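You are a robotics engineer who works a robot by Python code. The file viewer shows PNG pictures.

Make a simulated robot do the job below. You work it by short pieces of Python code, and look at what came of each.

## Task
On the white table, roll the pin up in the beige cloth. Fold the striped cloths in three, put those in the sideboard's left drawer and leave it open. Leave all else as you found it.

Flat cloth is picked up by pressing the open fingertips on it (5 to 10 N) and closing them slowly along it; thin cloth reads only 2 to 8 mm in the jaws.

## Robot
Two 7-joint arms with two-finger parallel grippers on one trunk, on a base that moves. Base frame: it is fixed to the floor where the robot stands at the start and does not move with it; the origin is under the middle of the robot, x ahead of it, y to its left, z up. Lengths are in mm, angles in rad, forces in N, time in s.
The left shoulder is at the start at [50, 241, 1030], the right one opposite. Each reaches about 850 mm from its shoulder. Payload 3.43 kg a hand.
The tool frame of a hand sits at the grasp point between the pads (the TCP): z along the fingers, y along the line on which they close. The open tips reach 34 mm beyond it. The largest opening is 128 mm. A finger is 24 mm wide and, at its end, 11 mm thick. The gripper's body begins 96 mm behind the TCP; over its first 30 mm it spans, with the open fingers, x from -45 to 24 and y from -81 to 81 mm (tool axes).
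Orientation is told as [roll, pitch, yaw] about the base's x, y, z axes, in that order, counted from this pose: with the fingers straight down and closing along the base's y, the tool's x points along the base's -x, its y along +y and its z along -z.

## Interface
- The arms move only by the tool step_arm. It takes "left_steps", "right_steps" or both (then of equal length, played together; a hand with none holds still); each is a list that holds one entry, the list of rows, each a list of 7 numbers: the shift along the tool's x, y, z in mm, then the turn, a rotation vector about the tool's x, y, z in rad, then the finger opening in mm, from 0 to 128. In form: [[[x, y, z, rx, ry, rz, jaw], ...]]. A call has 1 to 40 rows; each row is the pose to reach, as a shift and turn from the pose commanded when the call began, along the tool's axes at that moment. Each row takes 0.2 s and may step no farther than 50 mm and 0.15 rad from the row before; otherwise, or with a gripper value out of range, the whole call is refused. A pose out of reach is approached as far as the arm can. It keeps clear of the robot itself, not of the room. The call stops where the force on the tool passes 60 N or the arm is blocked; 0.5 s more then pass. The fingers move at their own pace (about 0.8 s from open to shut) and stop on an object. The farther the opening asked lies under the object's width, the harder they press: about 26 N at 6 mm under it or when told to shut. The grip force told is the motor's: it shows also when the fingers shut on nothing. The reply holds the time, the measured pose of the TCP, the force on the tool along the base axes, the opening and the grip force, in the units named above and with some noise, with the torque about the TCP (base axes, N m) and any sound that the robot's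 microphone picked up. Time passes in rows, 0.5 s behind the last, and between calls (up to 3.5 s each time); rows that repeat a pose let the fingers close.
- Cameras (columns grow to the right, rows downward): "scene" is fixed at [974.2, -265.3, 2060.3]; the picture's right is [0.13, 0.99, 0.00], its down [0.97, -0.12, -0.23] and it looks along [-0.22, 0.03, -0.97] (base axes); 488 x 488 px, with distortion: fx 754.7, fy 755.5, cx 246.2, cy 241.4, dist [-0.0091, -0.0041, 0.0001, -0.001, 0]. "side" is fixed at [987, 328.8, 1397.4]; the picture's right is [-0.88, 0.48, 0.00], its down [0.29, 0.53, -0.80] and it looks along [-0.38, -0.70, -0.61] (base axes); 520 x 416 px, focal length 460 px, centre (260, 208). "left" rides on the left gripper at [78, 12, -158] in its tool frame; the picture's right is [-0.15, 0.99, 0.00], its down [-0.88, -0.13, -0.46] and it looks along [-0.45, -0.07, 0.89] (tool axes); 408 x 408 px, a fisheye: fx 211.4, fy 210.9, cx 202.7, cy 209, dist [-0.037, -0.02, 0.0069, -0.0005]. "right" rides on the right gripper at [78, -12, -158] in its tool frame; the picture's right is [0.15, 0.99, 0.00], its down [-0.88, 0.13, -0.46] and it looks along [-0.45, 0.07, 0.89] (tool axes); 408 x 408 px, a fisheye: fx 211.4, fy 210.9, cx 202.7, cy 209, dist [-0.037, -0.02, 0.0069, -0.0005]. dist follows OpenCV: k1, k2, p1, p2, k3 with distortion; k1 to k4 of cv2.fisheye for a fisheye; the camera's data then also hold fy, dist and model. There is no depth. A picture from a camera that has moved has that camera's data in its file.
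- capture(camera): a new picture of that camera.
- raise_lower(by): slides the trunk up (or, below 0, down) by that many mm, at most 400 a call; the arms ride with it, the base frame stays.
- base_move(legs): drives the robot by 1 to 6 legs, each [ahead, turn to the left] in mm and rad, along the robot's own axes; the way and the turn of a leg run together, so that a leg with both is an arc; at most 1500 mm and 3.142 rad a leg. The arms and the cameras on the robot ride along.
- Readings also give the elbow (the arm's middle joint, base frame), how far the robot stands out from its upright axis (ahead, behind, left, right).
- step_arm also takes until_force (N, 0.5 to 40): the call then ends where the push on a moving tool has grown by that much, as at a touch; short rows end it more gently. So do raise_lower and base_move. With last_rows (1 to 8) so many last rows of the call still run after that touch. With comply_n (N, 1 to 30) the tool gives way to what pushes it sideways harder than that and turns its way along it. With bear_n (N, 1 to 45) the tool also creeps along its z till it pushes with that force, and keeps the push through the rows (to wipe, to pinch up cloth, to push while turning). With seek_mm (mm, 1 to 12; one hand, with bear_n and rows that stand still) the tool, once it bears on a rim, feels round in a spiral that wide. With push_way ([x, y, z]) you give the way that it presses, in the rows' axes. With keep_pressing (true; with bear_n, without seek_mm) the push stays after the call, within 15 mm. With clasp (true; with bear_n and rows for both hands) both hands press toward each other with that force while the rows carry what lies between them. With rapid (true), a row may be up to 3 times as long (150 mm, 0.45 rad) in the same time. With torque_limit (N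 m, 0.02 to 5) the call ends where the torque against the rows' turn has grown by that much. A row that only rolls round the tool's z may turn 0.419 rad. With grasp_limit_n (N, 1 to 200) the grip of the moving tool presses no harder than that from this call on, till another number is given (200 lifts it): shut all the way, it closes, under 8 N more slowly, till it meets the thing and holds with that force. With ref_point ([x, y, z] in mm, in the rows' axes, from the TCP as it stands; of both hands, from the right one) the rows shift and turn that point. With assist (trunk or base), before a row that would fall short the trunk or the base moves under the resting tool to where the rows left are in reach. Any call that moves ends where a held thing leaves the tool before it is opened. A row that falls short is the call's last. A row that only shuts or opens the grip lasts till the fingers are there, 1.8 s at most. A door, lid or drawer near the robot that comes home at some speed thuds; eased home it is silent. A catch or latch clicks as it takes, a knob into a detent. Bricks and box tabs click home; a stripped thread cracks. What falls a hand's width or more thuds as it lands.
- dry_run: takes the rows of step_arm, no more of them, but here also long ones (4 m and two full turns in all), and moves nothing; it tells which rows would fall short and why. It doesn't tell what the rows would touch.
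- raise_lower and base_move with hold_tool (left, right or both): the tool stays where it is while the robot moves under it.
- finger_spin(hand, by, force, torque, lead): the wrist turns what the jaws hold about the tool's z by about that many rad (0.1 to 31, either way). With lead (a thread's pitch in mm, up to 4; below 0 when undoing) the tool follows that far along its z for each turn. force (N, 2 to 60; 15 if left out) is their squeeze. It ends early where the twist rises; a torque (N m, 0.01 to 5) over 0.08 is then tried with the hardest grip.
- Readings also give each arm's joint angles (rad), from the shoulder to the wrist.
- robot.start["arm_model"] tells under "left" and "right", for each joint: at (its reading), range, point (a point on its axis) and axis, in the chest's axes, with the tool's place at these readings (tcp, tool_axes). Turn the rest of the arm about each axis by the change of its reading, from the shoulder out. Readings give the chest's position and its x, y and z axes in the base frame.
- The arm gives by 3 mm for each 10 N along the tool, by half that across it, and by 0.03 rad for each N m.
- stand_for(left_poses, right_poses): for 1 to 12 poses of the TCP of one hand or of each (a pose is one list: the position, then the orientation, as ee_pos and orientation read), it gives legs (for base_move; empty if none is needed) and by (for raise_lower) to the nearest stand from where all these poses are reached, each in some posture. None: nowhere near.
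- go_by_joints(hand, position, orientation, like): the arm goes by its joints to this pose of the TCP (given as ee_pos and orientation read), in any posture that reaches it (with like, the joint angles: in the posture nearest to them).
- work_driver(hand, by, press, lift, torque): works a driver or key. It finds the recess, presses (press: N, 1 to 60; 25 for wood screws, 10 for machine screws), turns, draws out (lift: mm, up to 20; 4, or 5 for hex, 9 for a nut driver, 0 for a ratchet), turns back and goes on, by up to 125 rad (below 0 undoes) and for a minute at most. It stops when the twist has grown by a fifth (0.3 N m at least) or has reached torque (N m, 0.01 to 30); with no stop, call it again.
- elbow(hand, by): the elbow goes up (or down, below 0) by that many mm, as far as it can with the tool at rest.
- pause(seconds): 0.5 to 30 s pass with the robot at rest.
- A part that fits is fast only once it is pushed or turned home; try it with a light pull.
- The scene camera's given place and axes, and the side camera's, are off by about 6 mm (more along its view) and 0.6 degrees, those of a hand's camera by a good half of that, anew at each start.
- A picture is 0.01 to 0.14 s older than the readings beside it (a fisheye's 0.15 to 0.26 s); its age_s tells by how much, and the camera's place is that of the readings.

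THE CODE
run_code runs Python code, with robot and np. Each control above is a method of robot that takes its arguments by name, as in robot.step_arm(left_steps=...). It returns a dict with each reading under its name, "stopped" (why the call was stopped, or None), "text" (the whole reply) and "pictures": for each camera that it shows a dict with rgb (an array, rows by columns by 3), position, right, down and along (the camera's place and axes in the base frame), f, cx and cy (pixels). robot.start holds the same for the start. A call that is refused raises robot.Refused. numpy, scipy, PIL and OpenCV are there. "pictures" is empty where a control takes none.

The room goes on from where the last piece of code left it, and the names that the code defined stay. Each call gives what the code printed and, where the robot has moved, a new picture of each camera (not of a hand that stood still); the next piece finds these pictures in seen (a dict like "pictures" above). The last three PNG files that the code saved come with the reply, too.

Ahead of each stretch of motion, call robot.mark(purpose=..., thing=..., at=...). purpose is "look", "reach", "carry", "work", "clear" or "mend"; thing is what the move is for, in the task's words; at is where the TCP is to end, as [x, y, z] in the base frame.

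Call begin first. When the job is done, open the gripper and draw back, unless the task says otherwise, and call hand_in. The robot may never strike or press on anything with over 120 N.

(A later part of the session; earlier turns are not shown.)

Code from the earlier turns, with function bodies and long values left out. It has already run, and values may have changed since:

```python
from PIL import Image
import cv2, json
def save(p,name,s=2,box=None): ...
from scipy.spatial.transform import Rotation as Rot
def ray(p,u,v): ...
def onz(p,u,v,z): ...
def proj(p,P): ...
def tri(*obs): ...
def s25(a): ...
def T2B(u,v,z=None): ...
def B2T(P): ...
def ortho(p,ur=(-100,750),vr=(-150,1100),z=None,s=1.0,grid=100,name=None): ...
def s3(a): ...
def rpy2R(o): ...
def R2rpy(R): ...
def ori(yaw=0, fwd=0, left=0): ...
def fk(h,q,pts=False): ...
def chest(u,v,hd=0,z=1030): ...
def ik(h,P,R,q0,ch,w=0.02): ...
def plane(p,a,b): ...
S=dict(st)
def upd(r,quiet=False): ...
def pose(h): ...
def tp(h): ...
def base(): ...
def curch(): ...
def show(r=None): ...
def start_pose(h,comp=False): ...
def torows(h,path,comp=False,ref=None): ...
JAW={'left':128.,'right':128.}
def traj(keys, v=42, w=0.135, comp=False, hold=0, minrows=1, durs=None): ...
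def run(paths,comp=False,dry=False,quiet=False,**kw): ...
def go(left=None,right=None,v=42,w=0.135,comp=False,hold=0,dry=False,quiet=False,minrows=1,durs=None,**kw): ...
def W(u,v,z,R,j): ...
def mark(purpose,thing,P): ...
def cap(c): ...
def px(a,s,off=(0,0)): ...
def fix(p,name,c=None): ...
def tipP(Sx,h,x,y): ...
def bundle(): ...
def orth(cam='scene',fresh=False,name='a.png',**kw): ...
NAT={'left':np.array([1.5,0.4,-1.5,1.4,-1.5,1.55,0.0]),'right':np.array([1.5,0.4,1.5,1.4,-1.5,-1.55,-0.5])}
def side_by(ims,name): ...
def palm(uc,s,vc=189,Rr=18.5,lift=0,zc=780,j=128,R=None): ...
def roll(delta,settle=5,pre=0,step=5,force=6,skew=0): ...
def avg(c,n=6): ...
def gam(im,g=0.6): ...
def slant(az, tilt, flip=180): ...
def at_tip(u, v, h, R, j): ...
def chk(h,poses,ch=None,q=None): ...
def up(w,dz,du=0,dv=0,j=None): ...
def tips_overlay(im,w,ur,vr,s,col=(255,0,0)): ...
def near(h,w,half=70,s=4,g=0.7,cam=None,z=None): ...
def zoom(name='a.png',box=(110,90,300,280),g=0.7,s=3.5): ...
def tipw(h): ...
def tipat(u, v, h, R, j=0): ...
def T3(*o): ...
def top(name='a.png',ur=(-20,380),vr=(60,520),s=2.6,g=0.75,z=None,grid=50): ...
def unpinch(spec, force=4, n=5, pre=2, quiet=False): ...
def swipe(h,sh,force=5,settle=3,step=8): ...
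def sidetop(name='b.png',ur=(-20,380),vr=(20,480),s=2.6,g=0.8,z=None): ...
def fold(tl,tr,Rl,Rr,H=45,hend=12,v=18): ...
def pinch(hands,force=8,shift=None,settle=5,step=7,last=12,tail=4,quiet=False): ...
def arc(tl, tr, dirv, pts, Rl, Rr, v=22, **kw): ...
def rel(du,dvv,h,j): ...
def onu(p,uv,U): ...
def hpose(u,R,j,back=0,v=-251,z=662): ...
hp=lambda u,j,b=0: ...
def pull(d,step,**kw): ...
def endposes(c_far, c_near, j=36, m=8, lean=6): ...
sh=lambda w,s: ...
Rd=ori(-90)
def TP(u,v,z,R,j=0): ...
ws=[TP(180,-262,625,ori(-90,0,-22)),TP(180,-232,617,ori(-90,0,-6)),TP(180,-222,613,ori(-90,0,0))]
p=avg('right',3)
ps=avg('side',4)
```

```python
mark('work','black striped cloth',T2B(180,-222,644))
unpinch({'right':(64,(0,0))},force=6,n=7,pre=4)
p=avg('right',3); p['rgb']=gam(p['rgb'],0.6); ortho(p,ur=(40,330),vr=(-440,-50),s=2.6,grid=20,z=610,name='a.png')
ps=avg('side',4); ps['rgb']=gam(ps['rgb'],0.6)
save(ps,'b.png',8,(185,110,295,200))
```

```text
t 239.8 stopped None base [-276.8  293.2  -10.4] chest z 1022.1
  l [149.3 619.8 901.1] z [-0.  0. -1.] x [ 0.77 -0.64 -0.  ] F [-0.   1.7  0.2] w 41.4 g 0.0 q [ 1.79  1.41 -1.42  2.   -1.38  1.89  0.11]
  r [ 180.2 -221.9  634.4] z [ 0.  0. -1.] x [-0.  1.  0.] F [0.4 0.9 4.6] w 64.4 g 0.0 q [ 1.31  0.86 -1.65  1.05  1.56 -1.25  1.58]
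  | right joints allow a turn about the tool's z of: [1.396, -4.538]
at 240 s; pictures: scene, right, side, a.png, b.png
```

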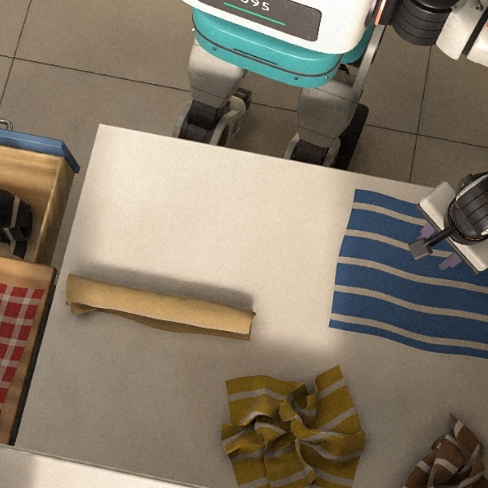

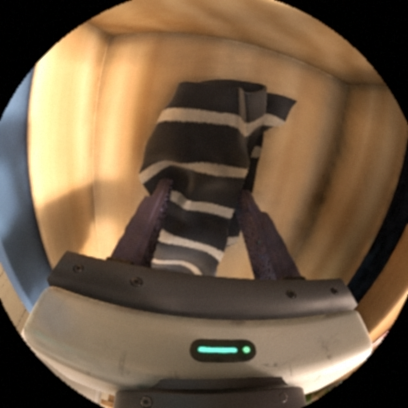

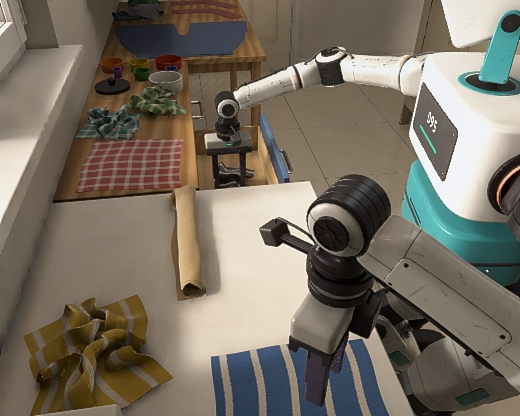

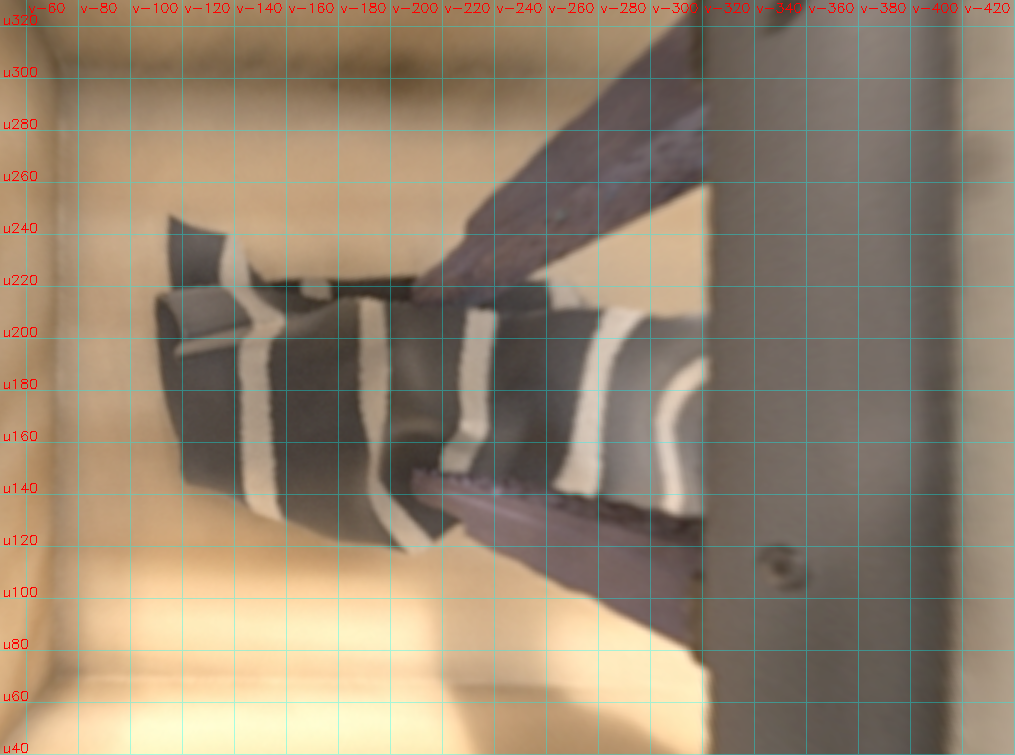

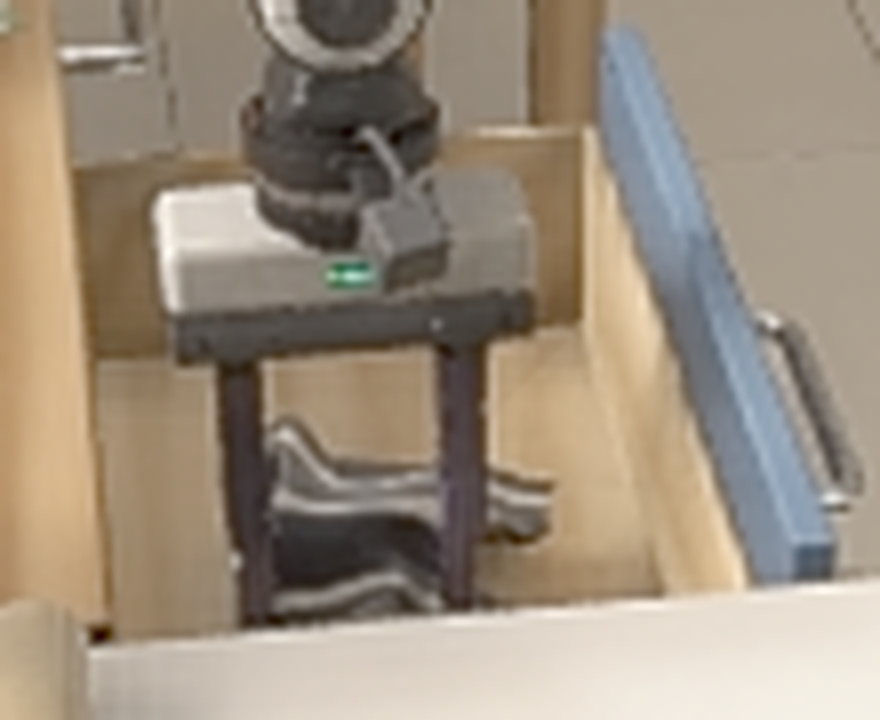

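```python
w=W(175,-222,790,Rd,90)
mark('clear','black striped cloth',w[0])
go(right=[W(180,-222,680,Rd,64),w],v=30)
p=avg('right',4); p['rgb']=gam(p['rgb'],0.6); ortho(p,ur=(40,330),vr=(-440,-50),s=2.6,grid=20,z=605,name='a.png')
ps=avg('side',4); ps['rgb']=gam(ps['rgb'],0.6)
save(ps,'b.png',10,(195,140,275,200))
```

```text
t 241.6 stopped None base [-276.8  293.1  -10.4] chest z 1021.9
  l [149.6 619.6 901.2] z [-0.  0. -1.] x [ 0.77 -0.64 -0.  ] F [-0.1  1.1 -0.4] w 41.4 g 0.1 q [ 1.79  1.41 -1.42  2.   -1.38  1.89  0.11]
  r [ 175.2 -221.7  788.8] z [ 0. -0. -1.] x [-0.  1. -0.] F [-0.5  1.4 -1.7] w 90.3 g 0.1 q [ 1.59  0.97 -1.6   1.23  1.58 -1.57  1.65]
  | right joints allow a turn about the tool's z of: [1.222, -4.538]
at 242 s; pictures: scene, right, side, a.png, b.png
```

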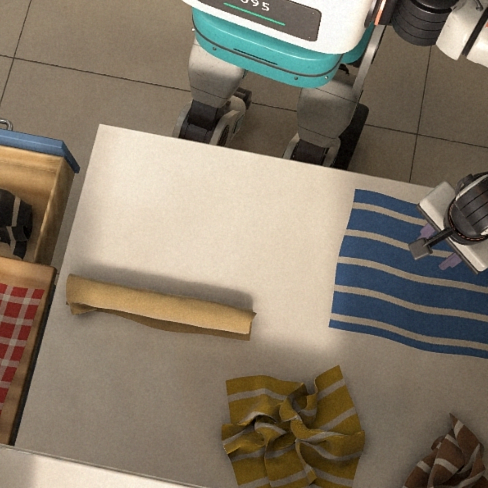

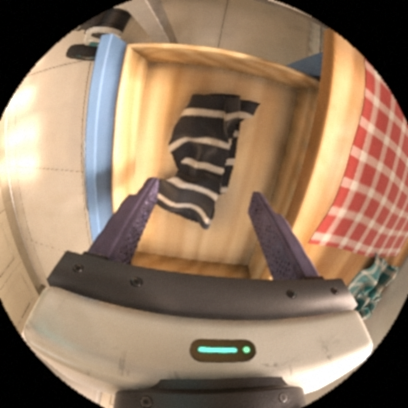

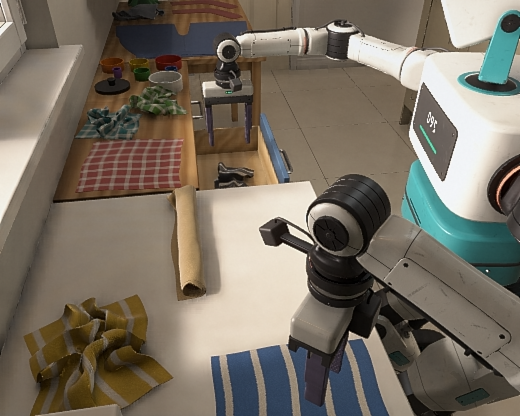

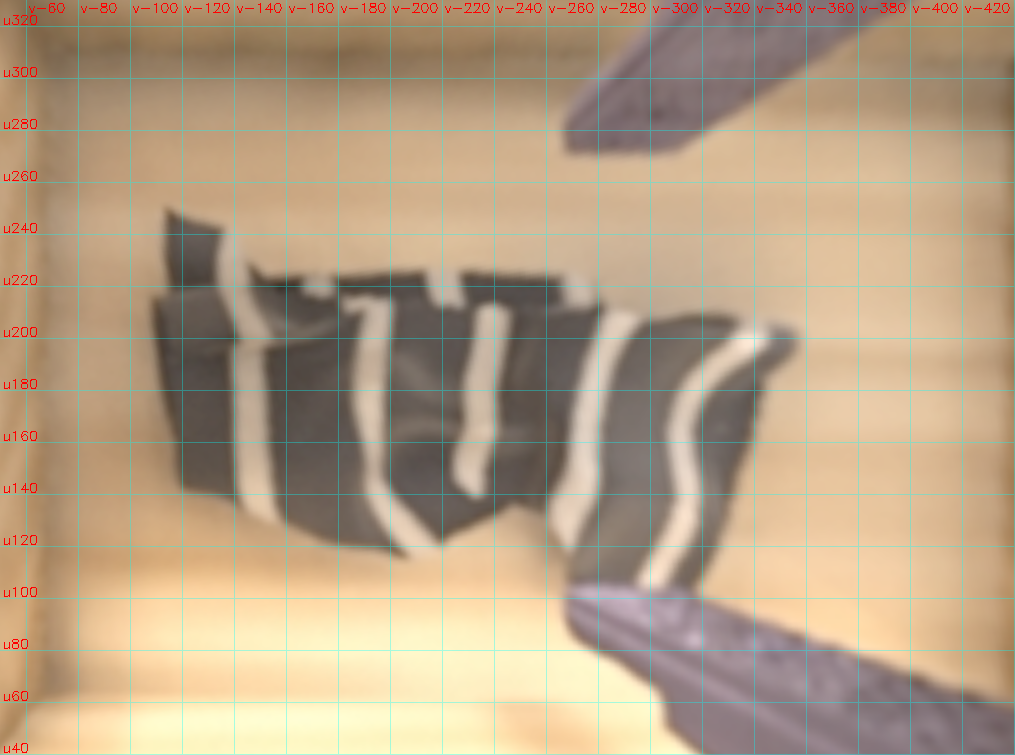

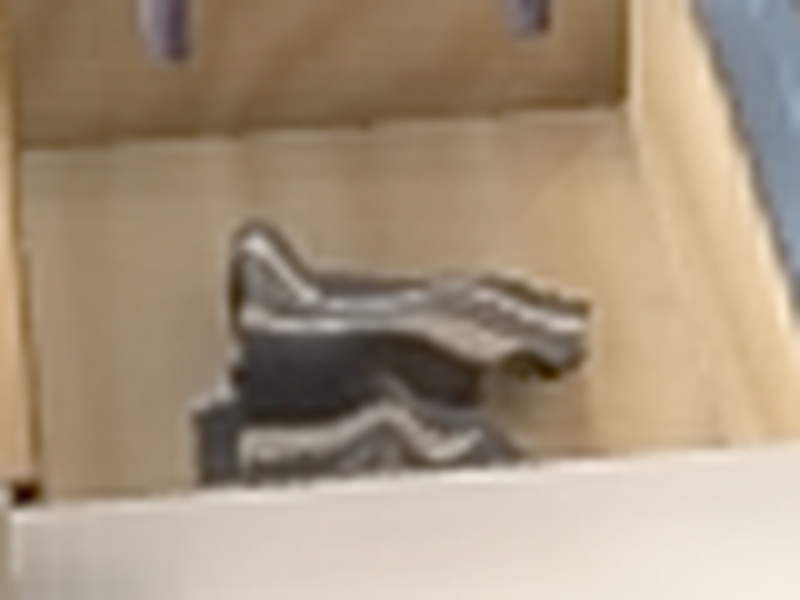

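```python
p=avg('right',10); p['rgb']=gam(p['rgb'],0.5); save(p,'a.png',6,(135,80,275,240))
ps=avg('side',12); ps['rgb']=gam(ps['rgb'],0.55)
save(ps,'b.png',16,(208,155,262,192))
ps=avg('scene',8); ps['rgb']=gam(ps['rgb'],0.5)
save(ps,'c.png',9,(0,175,60,270))
```

```text
at 242 s; pictures: a.png, b.png, c.png
```

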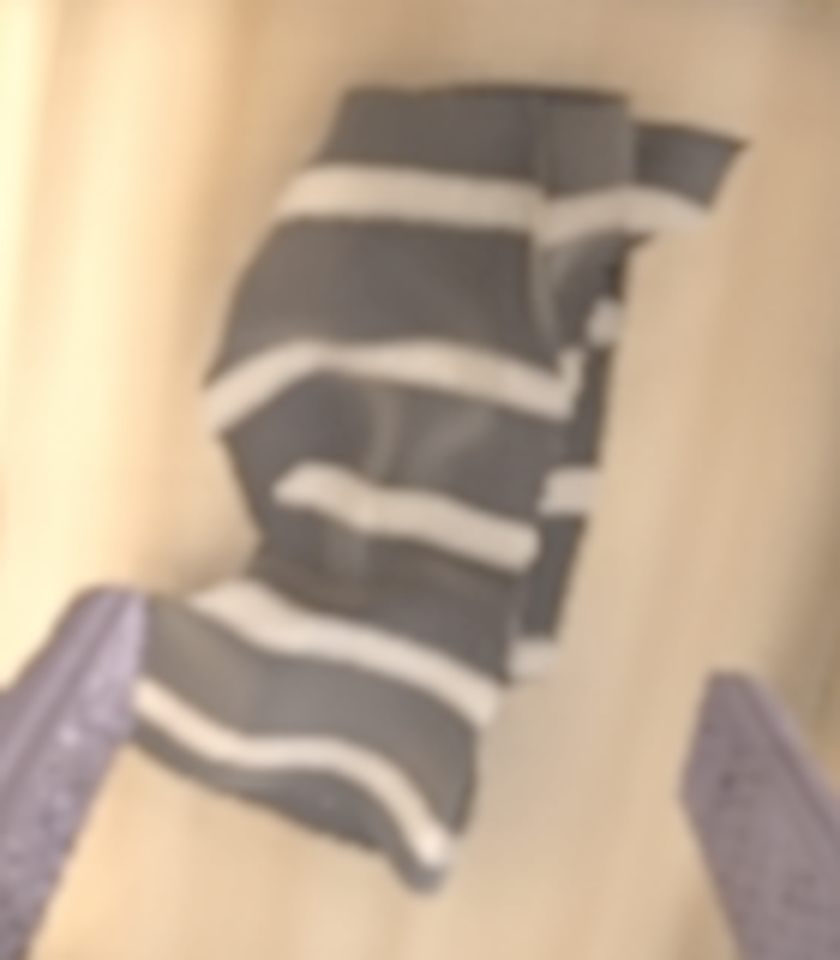

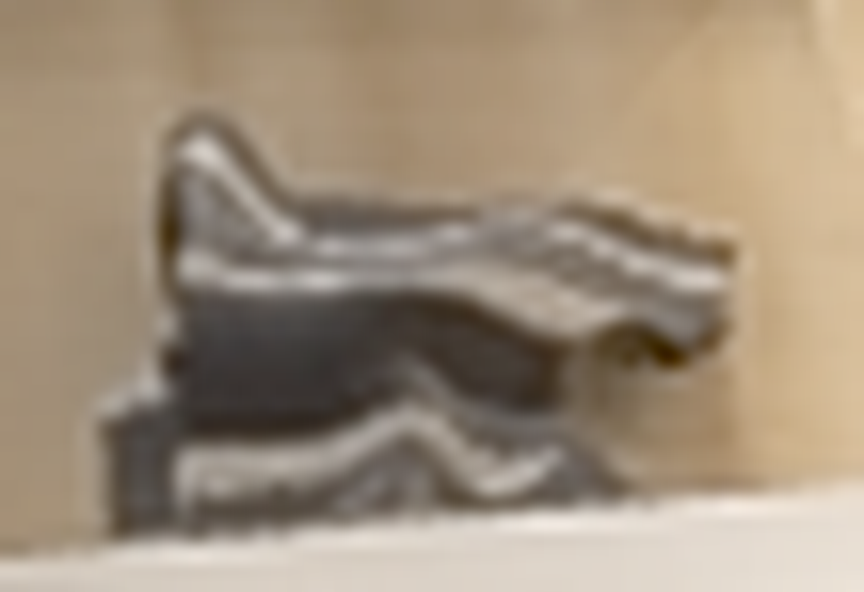

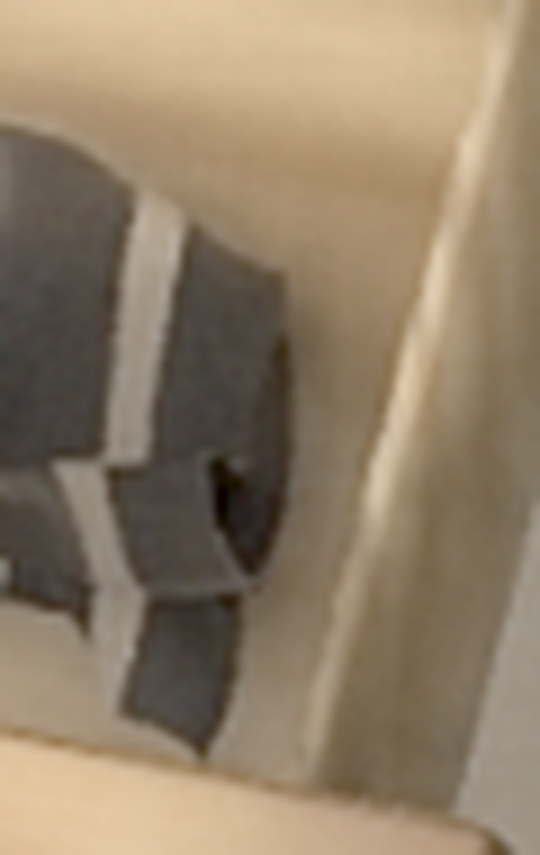

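```python
print(NAT)
RNG={h:np.array(robot.start['arm_model'][h]['range']) for h in('left','right')}
def score(h,poses,ch,q0):
    q=np.array(q0,float);m=9;emax=0
    for P,R,j in poses:
        q,e,ea,el=ik(h,P,R,q,ch);emax=max(emax,e+100*ea)
        mm=np.minimum(q-RNG[h][:,0],RNG[h][:,1]-q);m=min(m,mm.min())
    return round(emax),round(m,2),q.round(2)
ql=np.array(S['left_joint angles']);qr=np.array(S['right_joint angles'])
for st in [(-285,60,-30,1025),(-285,20,-25,1025),(-285,20,-35,1025),(-285,-30,-20,1025),(-285,-30,-30,1025),(-285,-80,-25,1025),(-285,-80,-35,1025)]:
    ch=chest(*st)
    out=[]
    for yl in (90,270):
        L=[W(150,-140,880,ori(yl),0),W(215,-140,880,ori(yl),0),W(100,-140,750,ori(yl),0),W(200,-140,634,ori(yl),0),W(110,-140,634,ori(yl),0)]
        q0=ql.copy();q0[6]=-0.4 if yl==90 else 2.6
        out.append(score('left',L,ch,q0)[:2])
    for yr in (90,-90):
        Rr_=[W(150,-335,880,ori(yr),0),W(215,-335,880,ori(yr),0),W(100,-335,750,ori(yr),0),W(200,-335,634,ori(yr),0),W(110,-335,634,ori(yr),0)]
        q0=qr.copy();q0[6]=-1.4 if yr==90 else 1.7
        out.append(score('right',Rr_,ch,q0)[:2])
    print(st,out)
```

```text
{'left': array([ 1.5 ,  0.4 , -1.5 ,  1.4 , -1.5 ,  1.55,  0.  ]), 'right': array([ 1.5,  0.5, -1.4,  1.5,  1.5, -1.6,  0. ])}
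(-285, 60, -30, 1025) [(0, np.float64(0.29)), (24, np.float64(0.02)), (0, np.float64(0.3)), (0, np.float64(0.3))]
(-285, 20, -25, 1025) [(0, np.float64(0.3)), (21, np.float64(0.02)), (0, np.float64(0.3)), (0, np.float64(0.3))]
(-285, 20, -35, 1025) [(0, np.float64(0.28)), (41, np.float64(0.02)), (5, np.float64(0.08)), (5, np.float64(0.08))]
(-285, -30, -20, 1025) [(0, np.float64(0.29)), (20, np.float64(0.02)), (0, np.float64(0.3)), (0, np.float64(0.31))]
(-285, -30, -30, 1025) [(0, np.float64(0.28)), (40, np.float64(0.02)), (0, np.float64(0.31)), (0, np.float64(0.31))]
(-285, -80, -25, 1025) [(0, np.float64(0.28)), (37, np.float64(0.02)), (0, np.float64(0.31)), (0, np.float64(0.31))]
(-285, -80, -35, 1025) [(0, np.float64(0.26)), (56, np.float64(0.02)), (0, np.float64(0.05)), (0, np.float64(0.05))]
at 242 s; pictures: none, as the robot has not moved
```

```python
def wrap(a): return (a+np.pi)%(2*np.pi)-np.pi
def drive(u,v,hd,back=False,dry=False):
    u0,v0,h0=base();d=np.array([u-u0,v-v0]);a=np.arctan2(d[1],d[0]);L=float(np.linalg.norm(d))
    if back: a=wrap(a+np.pi);L=-L
    legs=[[0,float(wrap(a-np.radians(h0)))],[L,0],[0,float(wrap(np.radians(hd)-a))]]
    if dry: return legs
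    return upd(robot.base_move(legs=legs))
def before(w,st):
    # the pose to take now so that it becomes w once the base stands at st
    u0,v0,h0=base();Rz=Rot.from_euler('z',np.radians(h0-st[2])).as_matrix()
    return (T2B(u0,v0,0)+Rz@(w[0]-T2B(st[0],st[1],0)),Rz@w[1],w[2])
DS=(-285,80,-26)
wl=before(W(130,-120,890,ori(90),36),DS); wr=before(W(130,-320,890,ori(90),36),DS)
print(B2T(wl[0]),B2T(wr[0]),drive(*DS,dry=True))
L=[W(150,520,900,ori(130),38),W(160,380,895,ori(118),36),wl]; R_=[W(170,-200,880,ori(-30),70),W(200,-90,900,ori(40),50),wr]
go(left=L,right=R_,dry=True)
mark('mend','black striped cloth',T2B(130,-320,890))
go(left=L,right=R_,quiet=True)
drive(*DS)
save(cap('side'),'side.png',2)
```

```text
[176.74 212.06 890.  ] [230.53  19.43 890.  ] [[0, -1.4279689956986228], [213.24303036264635, 0], [0, 1.155683390180097]]
DRY 29 rows: right hand would fall short: row 26, 27, 28, 29 (row 26: joint 3, 7 at its end (1 is at the shoulder); short by 4.0 mm and 1.92 rad; another posture of the arm reaches the last pose; with assist the robot looks for a place from which the rows are in reach)
t 255.9 stopped None base [-282.    90.4  -27.2] chest z 1022.4
  l [ 122.3 -124.3  889.8] z [ 0.  0. -1.] x [-0.02 -1.   -0.  ] F [ 1.1  0.9 -0.7] w 35.5 g 0.0 q [ 1.74  0.17 -1.47  1.42 -1.42  1.73  0.16]
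  r [ 120.4 -325.2  889.5] z [-0.  0. -1.] x [-0.02 -1.   -0.  ] F [0.7 1.3 0.2] w 37.4 g 0.1 q [ 1.71  0.5  -1.46  1.27  1.64 -1.78 -1.24]
at 256 s; pictures: scene, right, left, side, side.png
```

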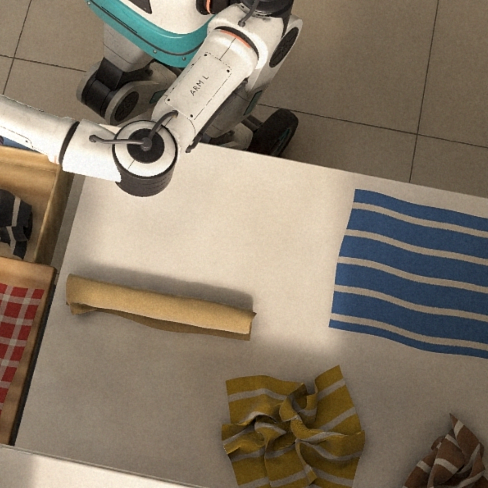

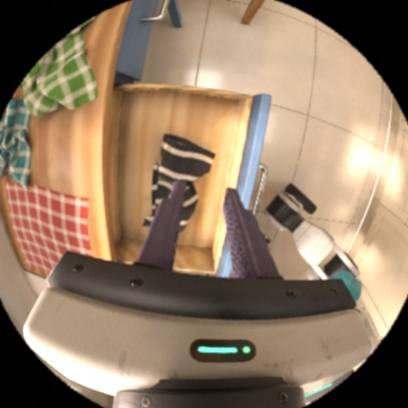

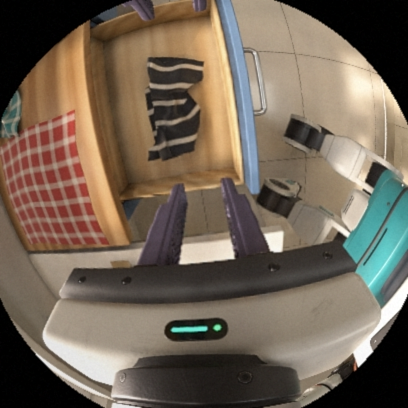

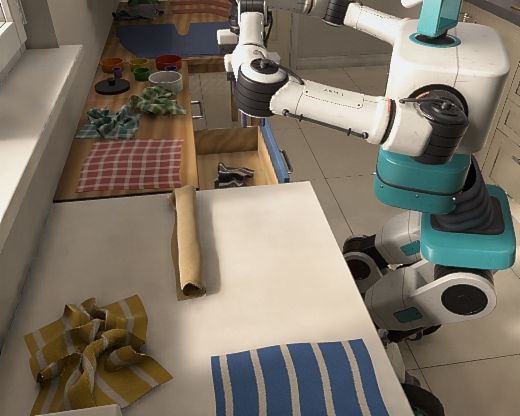

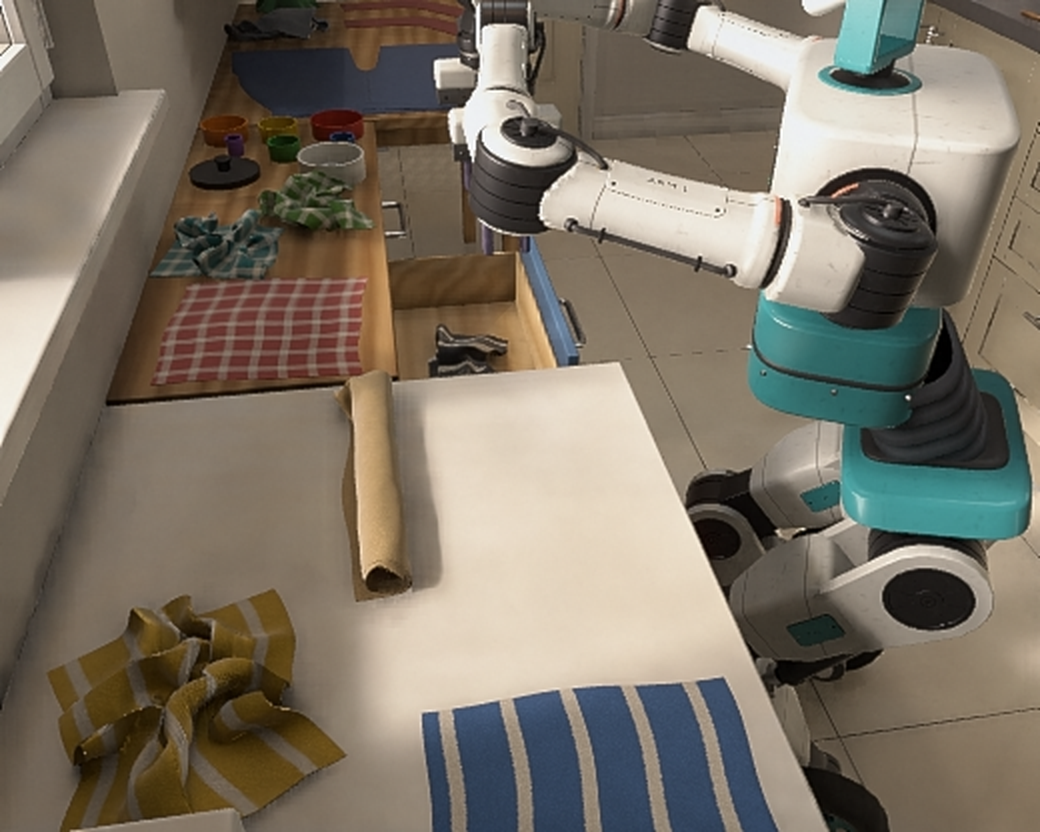

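```python
pl=avg('left',8); pl['rgb']=gam(pl['rgb'],0.55); pr=avg('right',8); pr['rgb']=gam(pr['rgb'],0.55)
ortho(pl,ur=(60,300),vr=(-380,-80),s=3.2,grid=20,z=610,name='a.png')
ortho(pr,ur=(60,300),vr=(-380,-80),s=3.2,grid=20,z=610,name='b.png')
print(B2T(pl['position']),B2T(pr['position']))
```

```text
[ 108.48 -202.36 1050.86] [ 130.28 -404.27 1045.69]
at 256 s; pictures: a.png, b.png
```

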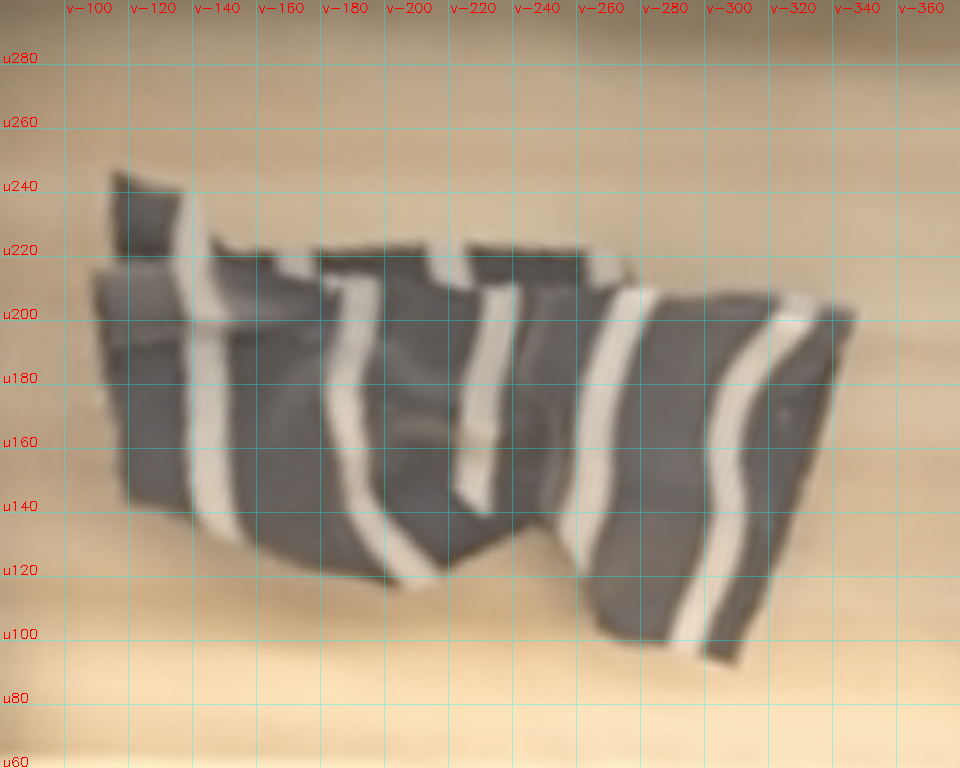

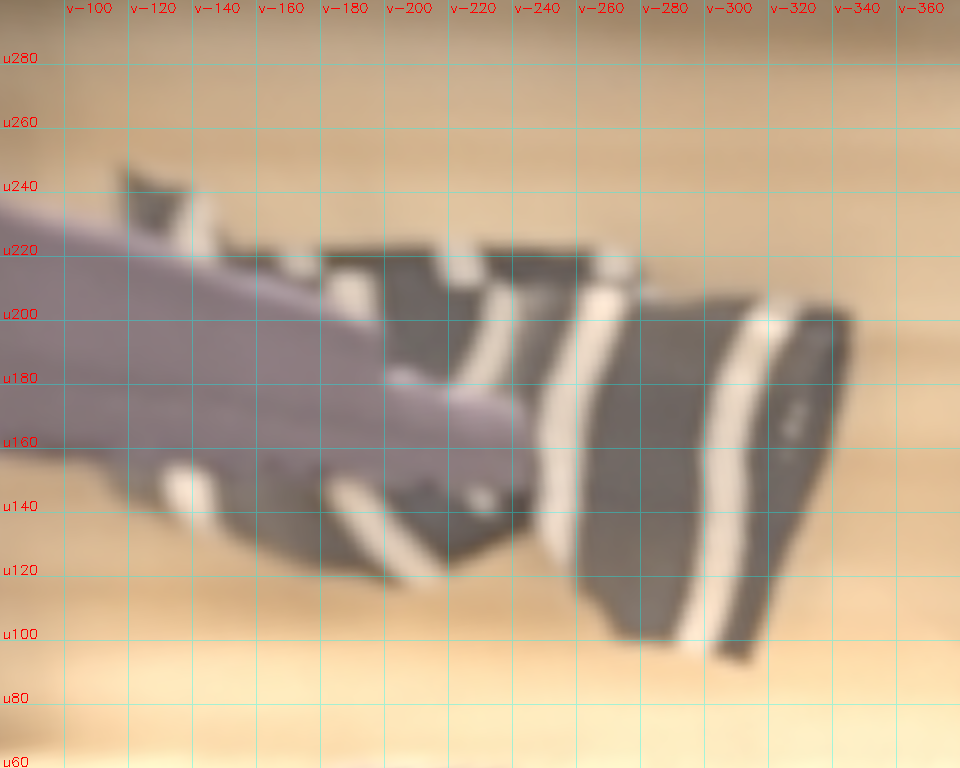

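```python
ZF=597.
def safe(**k):
    r=robot.dry_run(**{h+'_steps':[torows(h,p,False)] for h,p in traj({h:k[h] for h in('left','right') if h in k},k.get('v',42)).items()})
    if 'short' in r['text']: print('DRY:',r['text'][:500]);return False
    return True
Rl=ori(88,6);Rr=ori(82,6)
gl=TP(206,-138,ZF+8,Rl,42);gr=TP(195,-319,ZF+8,Rr,42)
L=[up(gl,150,-25),up(gl,36)];R_=[up(gr,150,-25),up(gr,36)]
mark('mend','black striped cloth',gr[0])
if safe(left=L,right=R_):
    go(left=L,right=R_,v=36)
    side_by([near('left',gl,half=65,z=615,g=0.55),near('right',gr,half=65,z=620,g=0.55)],'a.png')
    zoom('b.png',g=0.55)
```

```text
t 258.0 stopped None base [-282.    90.4  -27.2] chest z 1021.6
  l [ 202.6 -137.6  674.6] z [ 0.1  0.  -1. ] x [-0.03 -1.   -0.  ] F [0.7 0.2 0.9] w 40.3 g 0.0 q [ 1.42  0.12 -1.71  1.16 -1.75  1.36 -0.04]
  r [ 191.6 -318.4  674.3] z [ 0.1   0.   -0.99] x [-0.13 -0.99 -0.02] F [-0.   0.3  1.8] w 42.2 g 0.1 q [ 1.36  0.33 -1.56  0.98  1.42 -1.31 -1.24]
  | left joints allow a turn about the tool's z of: [2.967, -3.142] | right joints allow a turn about the tool's z of: [4.189, -1.745]
at 258 s; pictures: scene, right, left, side, a.png, b.png
```

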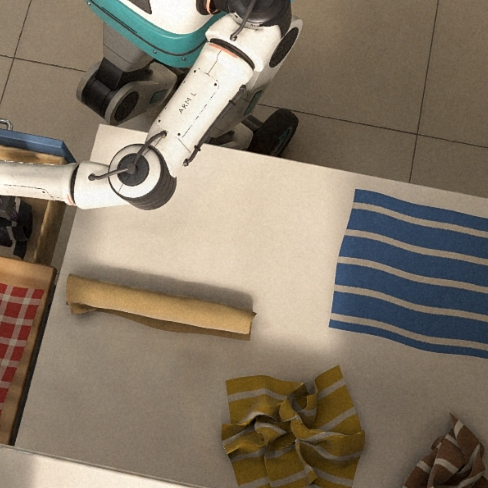

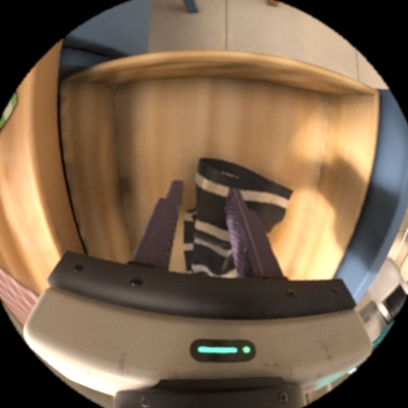

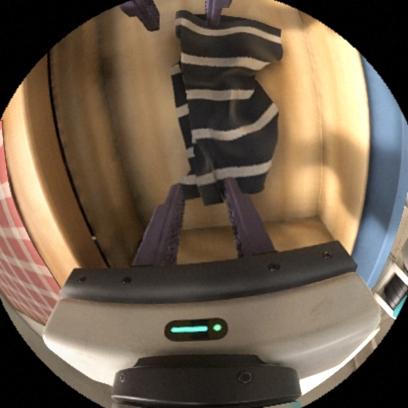

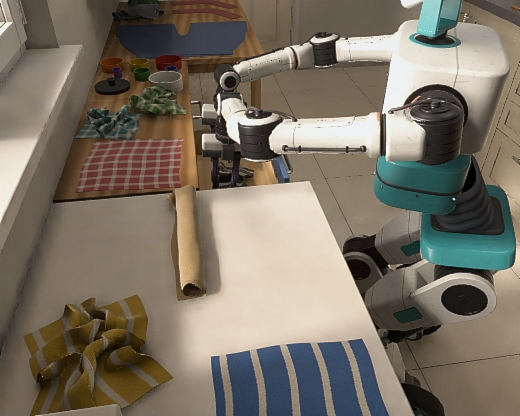

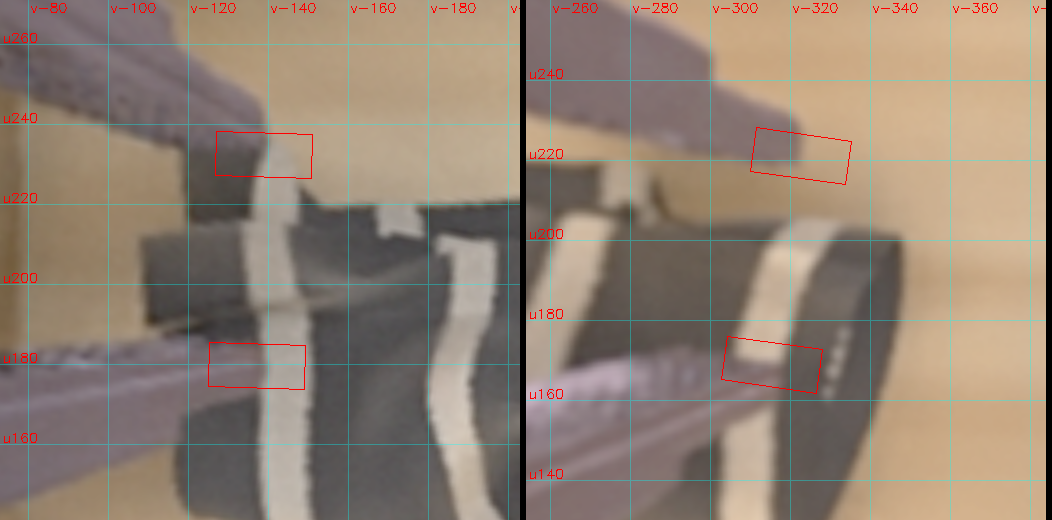

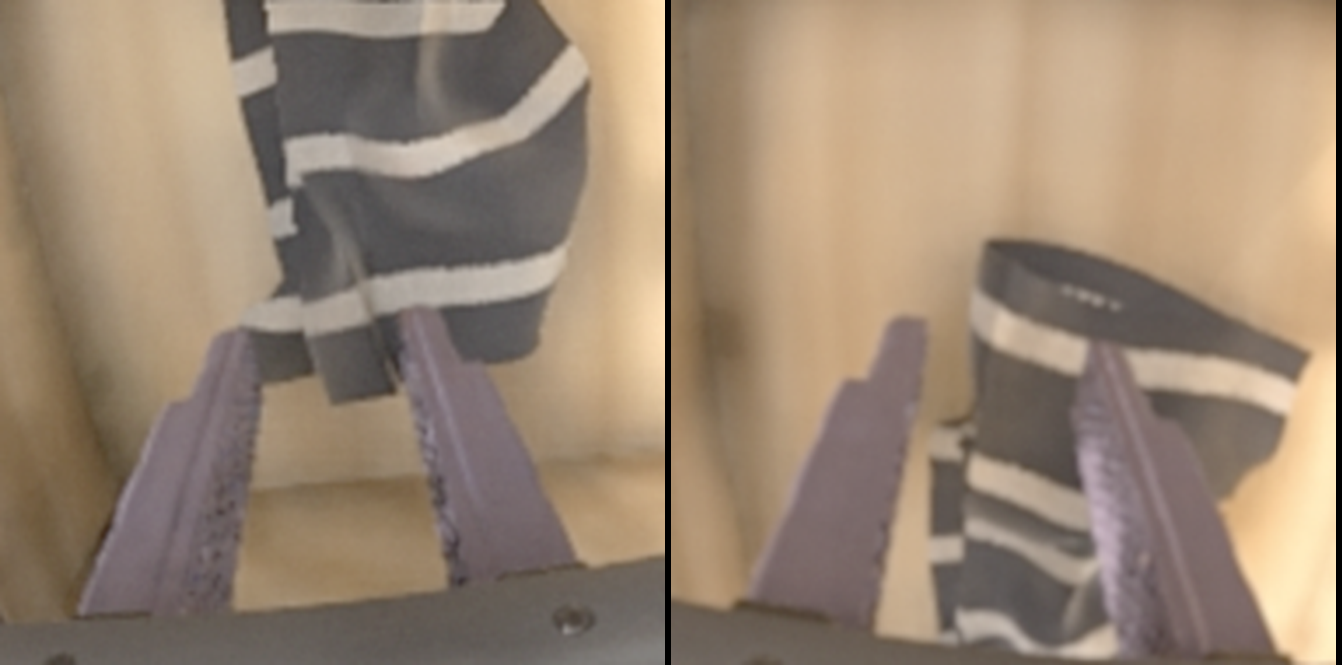

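```python
gl=TP(203,-137,ZF+8,Rl,42);gr=TP(191,-319,ZF+8,Rr,42)
go(left=[gl],right=[gr],v=14,comp=True,quiet=True)
rows=[[0,0,0,0,0,0,float(j)] for j in (32,22,12,0,0,0,0)]
upd(robot.step_arm(left_steps=[rows],right_steps=[rows]));JAW['left']=JAW['right']=0.
zoom('b.png',g=0.55)
```

```text
t 271.3 stopped None base [-282.    90.4  -27.2] chest z 1021.5
  l [ 199.6 -137.   639.3] z [ 0.11 -0.   -0.99] x [-0.04 -1.   -0.  ] F [ 0.7 -0.2  0.8] w 11.8 g 25.8 q [ 1.36  0.1  -1.75  1.13 -1.79  1.3  -0.04]
  r [ 187.3 -319.4  640.2] z [ 0.11  0.   -0.99] x [-0.14 -0.99 -0.02] F [ 0.2 -0.3  0.8] w 2.6 g 26.4 q [ 1.3   0.32 -1.57  0.96  1.39 -1.25 -1.24]
  | left joints allow a turn about the tool's z of: [2.967, -3.142] | right joints allow a turn about the tool's z of: [4.189, -1.745]
at 271 s; pictures: scene, right, left, side, b.png
```

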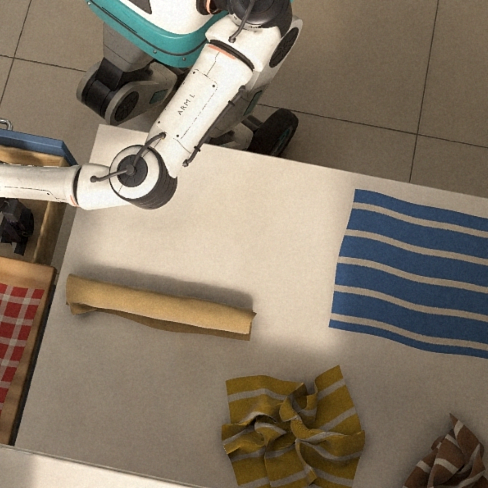

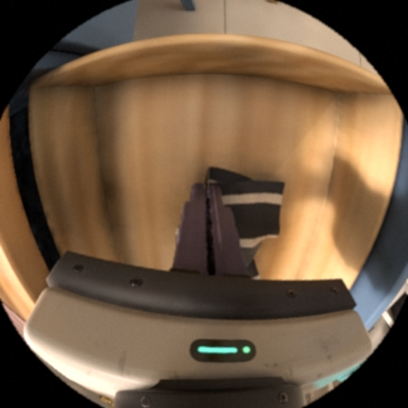

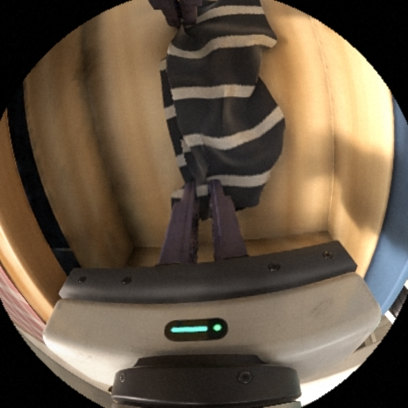

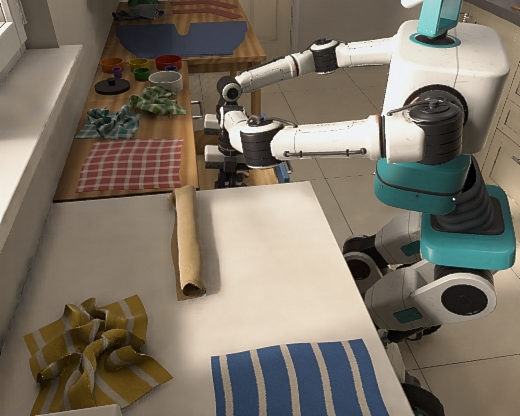

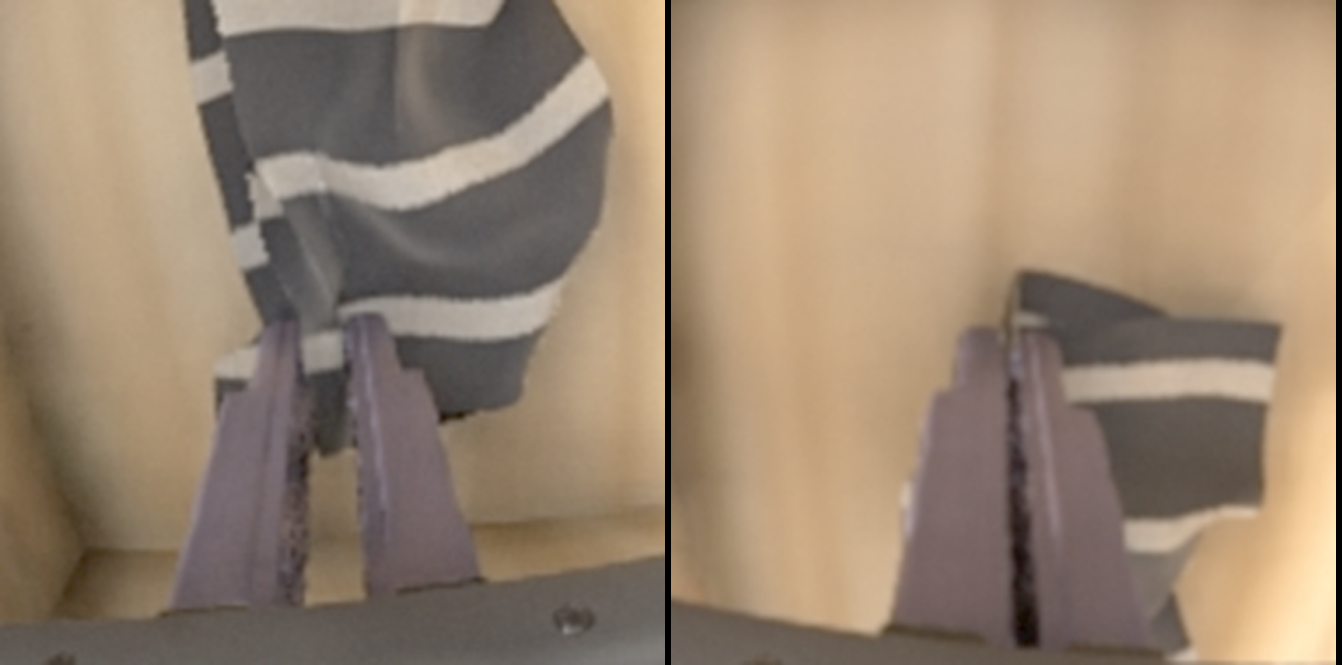

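```python
Rv=ori(90)
L=[TP(195,-140,ZF+70,ori(89,3)),TP(200,-145,ZF+235,Rv)];R_=[TP(192,-328,ZF+70,ori(86,3)),TP(200,-338,ZF+235,Rv)]
mark('mend','black striped cloth',R_[-1][0])
if safe(left=L,right=R_):
    go(left=L,right=R_,v=26)
    zoom('b.png',box=(40,10,370,290),g=0.55,s=2)
    save(avg('side',3),'side.png',5,(170,40,330,210))
```

```text
t 273.8 stopped None base [-282.    90.4  -27.2] chest z 1021.5
  l [ 199.3 -145.1  866.3] z [ 0.  0. -1.] x [-0. -1. -0.] F [-0.2 -0.1 -0.9] w 11.8 g 25.4 q [ 1.7   0.1  -1.51  1.08 -1.49  1.7  -0.11]
  r [ 200.7 -337.   865.9] z [-0. -0. -1.] x [-0. -1.  0.] F [ 0.2 -1.1 -1.2] w 2.6 g 26.2 q [ 1.67  0.18 -1.46  0.68  1.53 -1.73 -1.55]
  | left joints allow a turn about the tool's z of: [2.793, -3.142] | right joints allow a turn about the tool's z of: [4.538, -1.396]
at 275 s; pictures: scene, right, left, side, b.png, side.png
```

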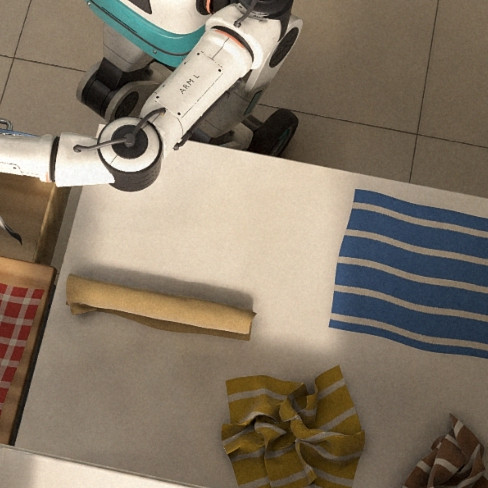

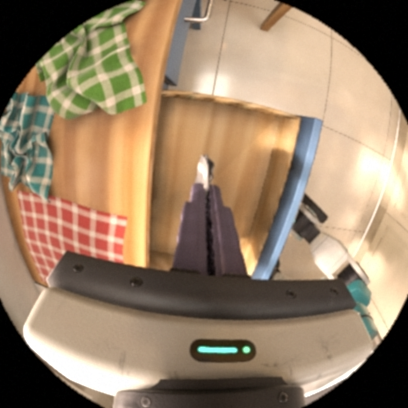

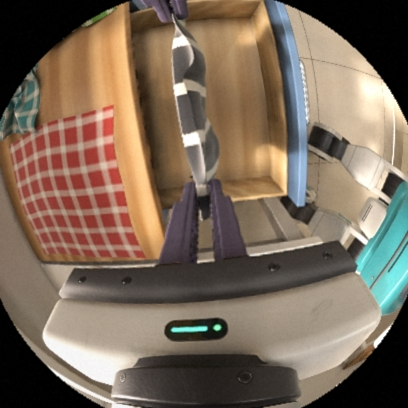

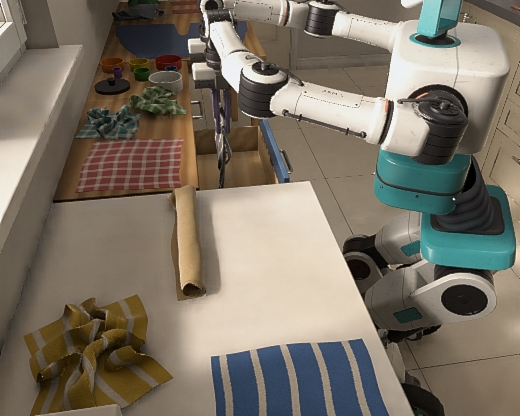

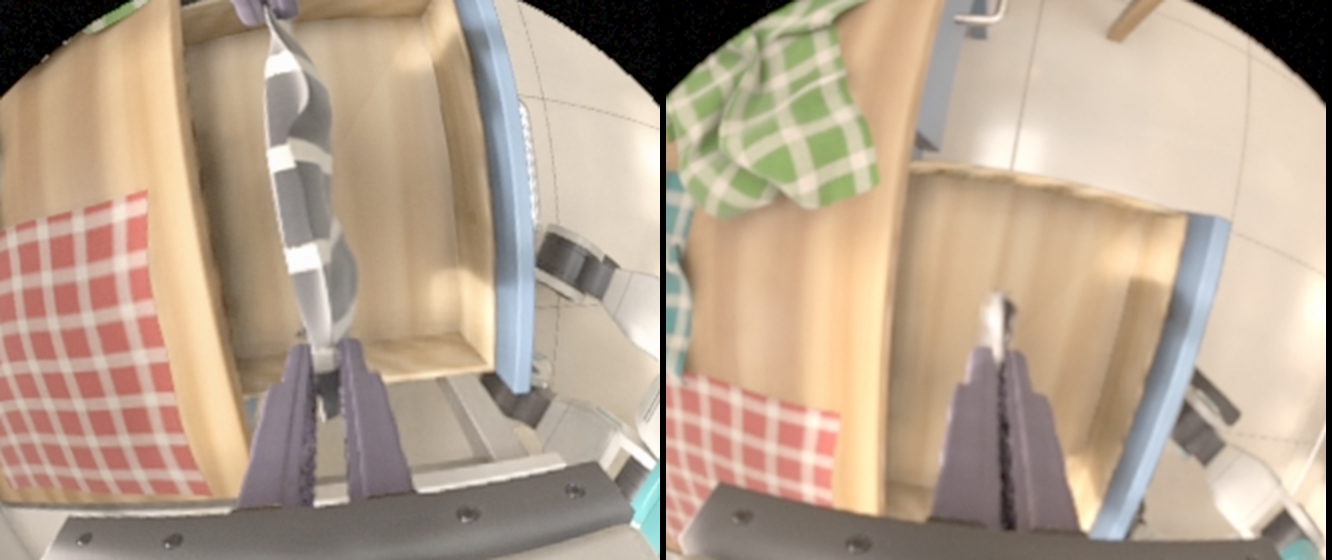

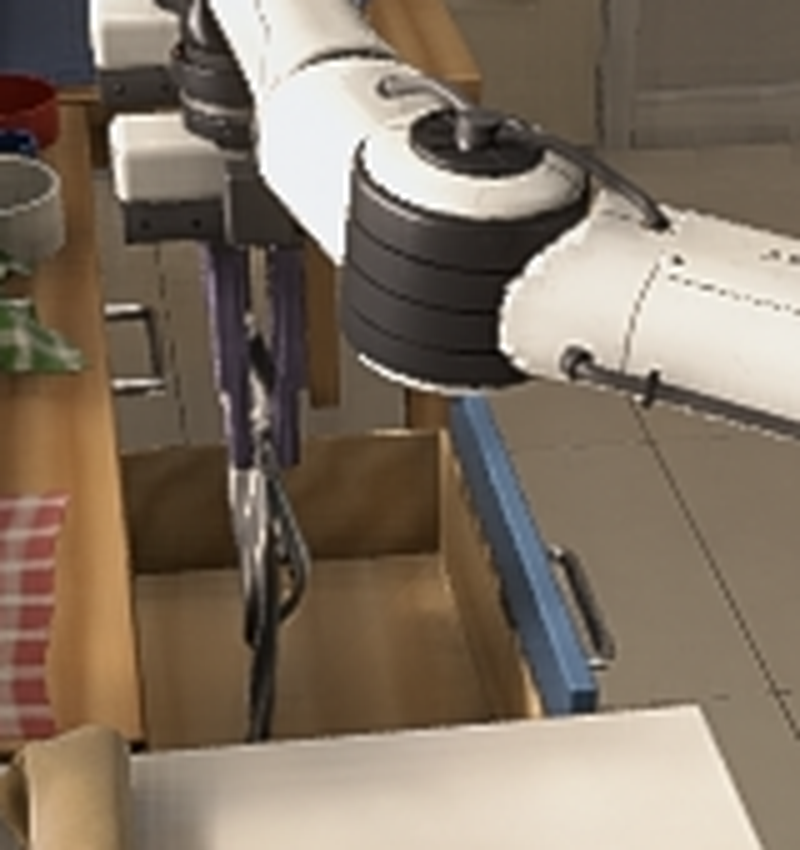

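```python
ps=avg('side',8); ps['rgb']=gam(ps['rgb'],0.6)
box=(205,100,250,195);s=10
im=np.array(Image.fromarray(ps['rgb']).crop(box).resize(((box[2]-box[0])*s,(box[3]-box[1])*s),Image.LANCZOS))
def draw(im,p,box,s,P,txt,c=(255,0,0)):
    q=proj(p,np.array(P,float));x=(q[0]+.5-box[0])*s;y=(q[1]+.5-box[1])*s
    cv2.circle(im,(int(x),int(y)),3,c,-1);cv2.putText(im,txt,(int(x)+5,int(y)+4),0,0.45,c,1)
for z in range(600,861,20): draw(im,ps,box,s,T2B(180,-121,z),str(z))
pc=avg('scene',8); pc['rgb']=gam(pc['rgb'],0.6);box2=(0,180,60,275)
im2=np.array(Image.fromarray(pc['rgb']).crop(box2).resize((600,950),Image.LANCZOS))
for z in range(600,761,20): draw(im2,pc,box2,s,T2B(200,-121,z),str(z))
for u in (220,240): draw(im2,pc,box2,s,T2B(u,-121,600),'u%d'%u,(0,0,255))
side_by([im,im2],'a.png')
```

```text
at 276 s; pictures: a.png
```

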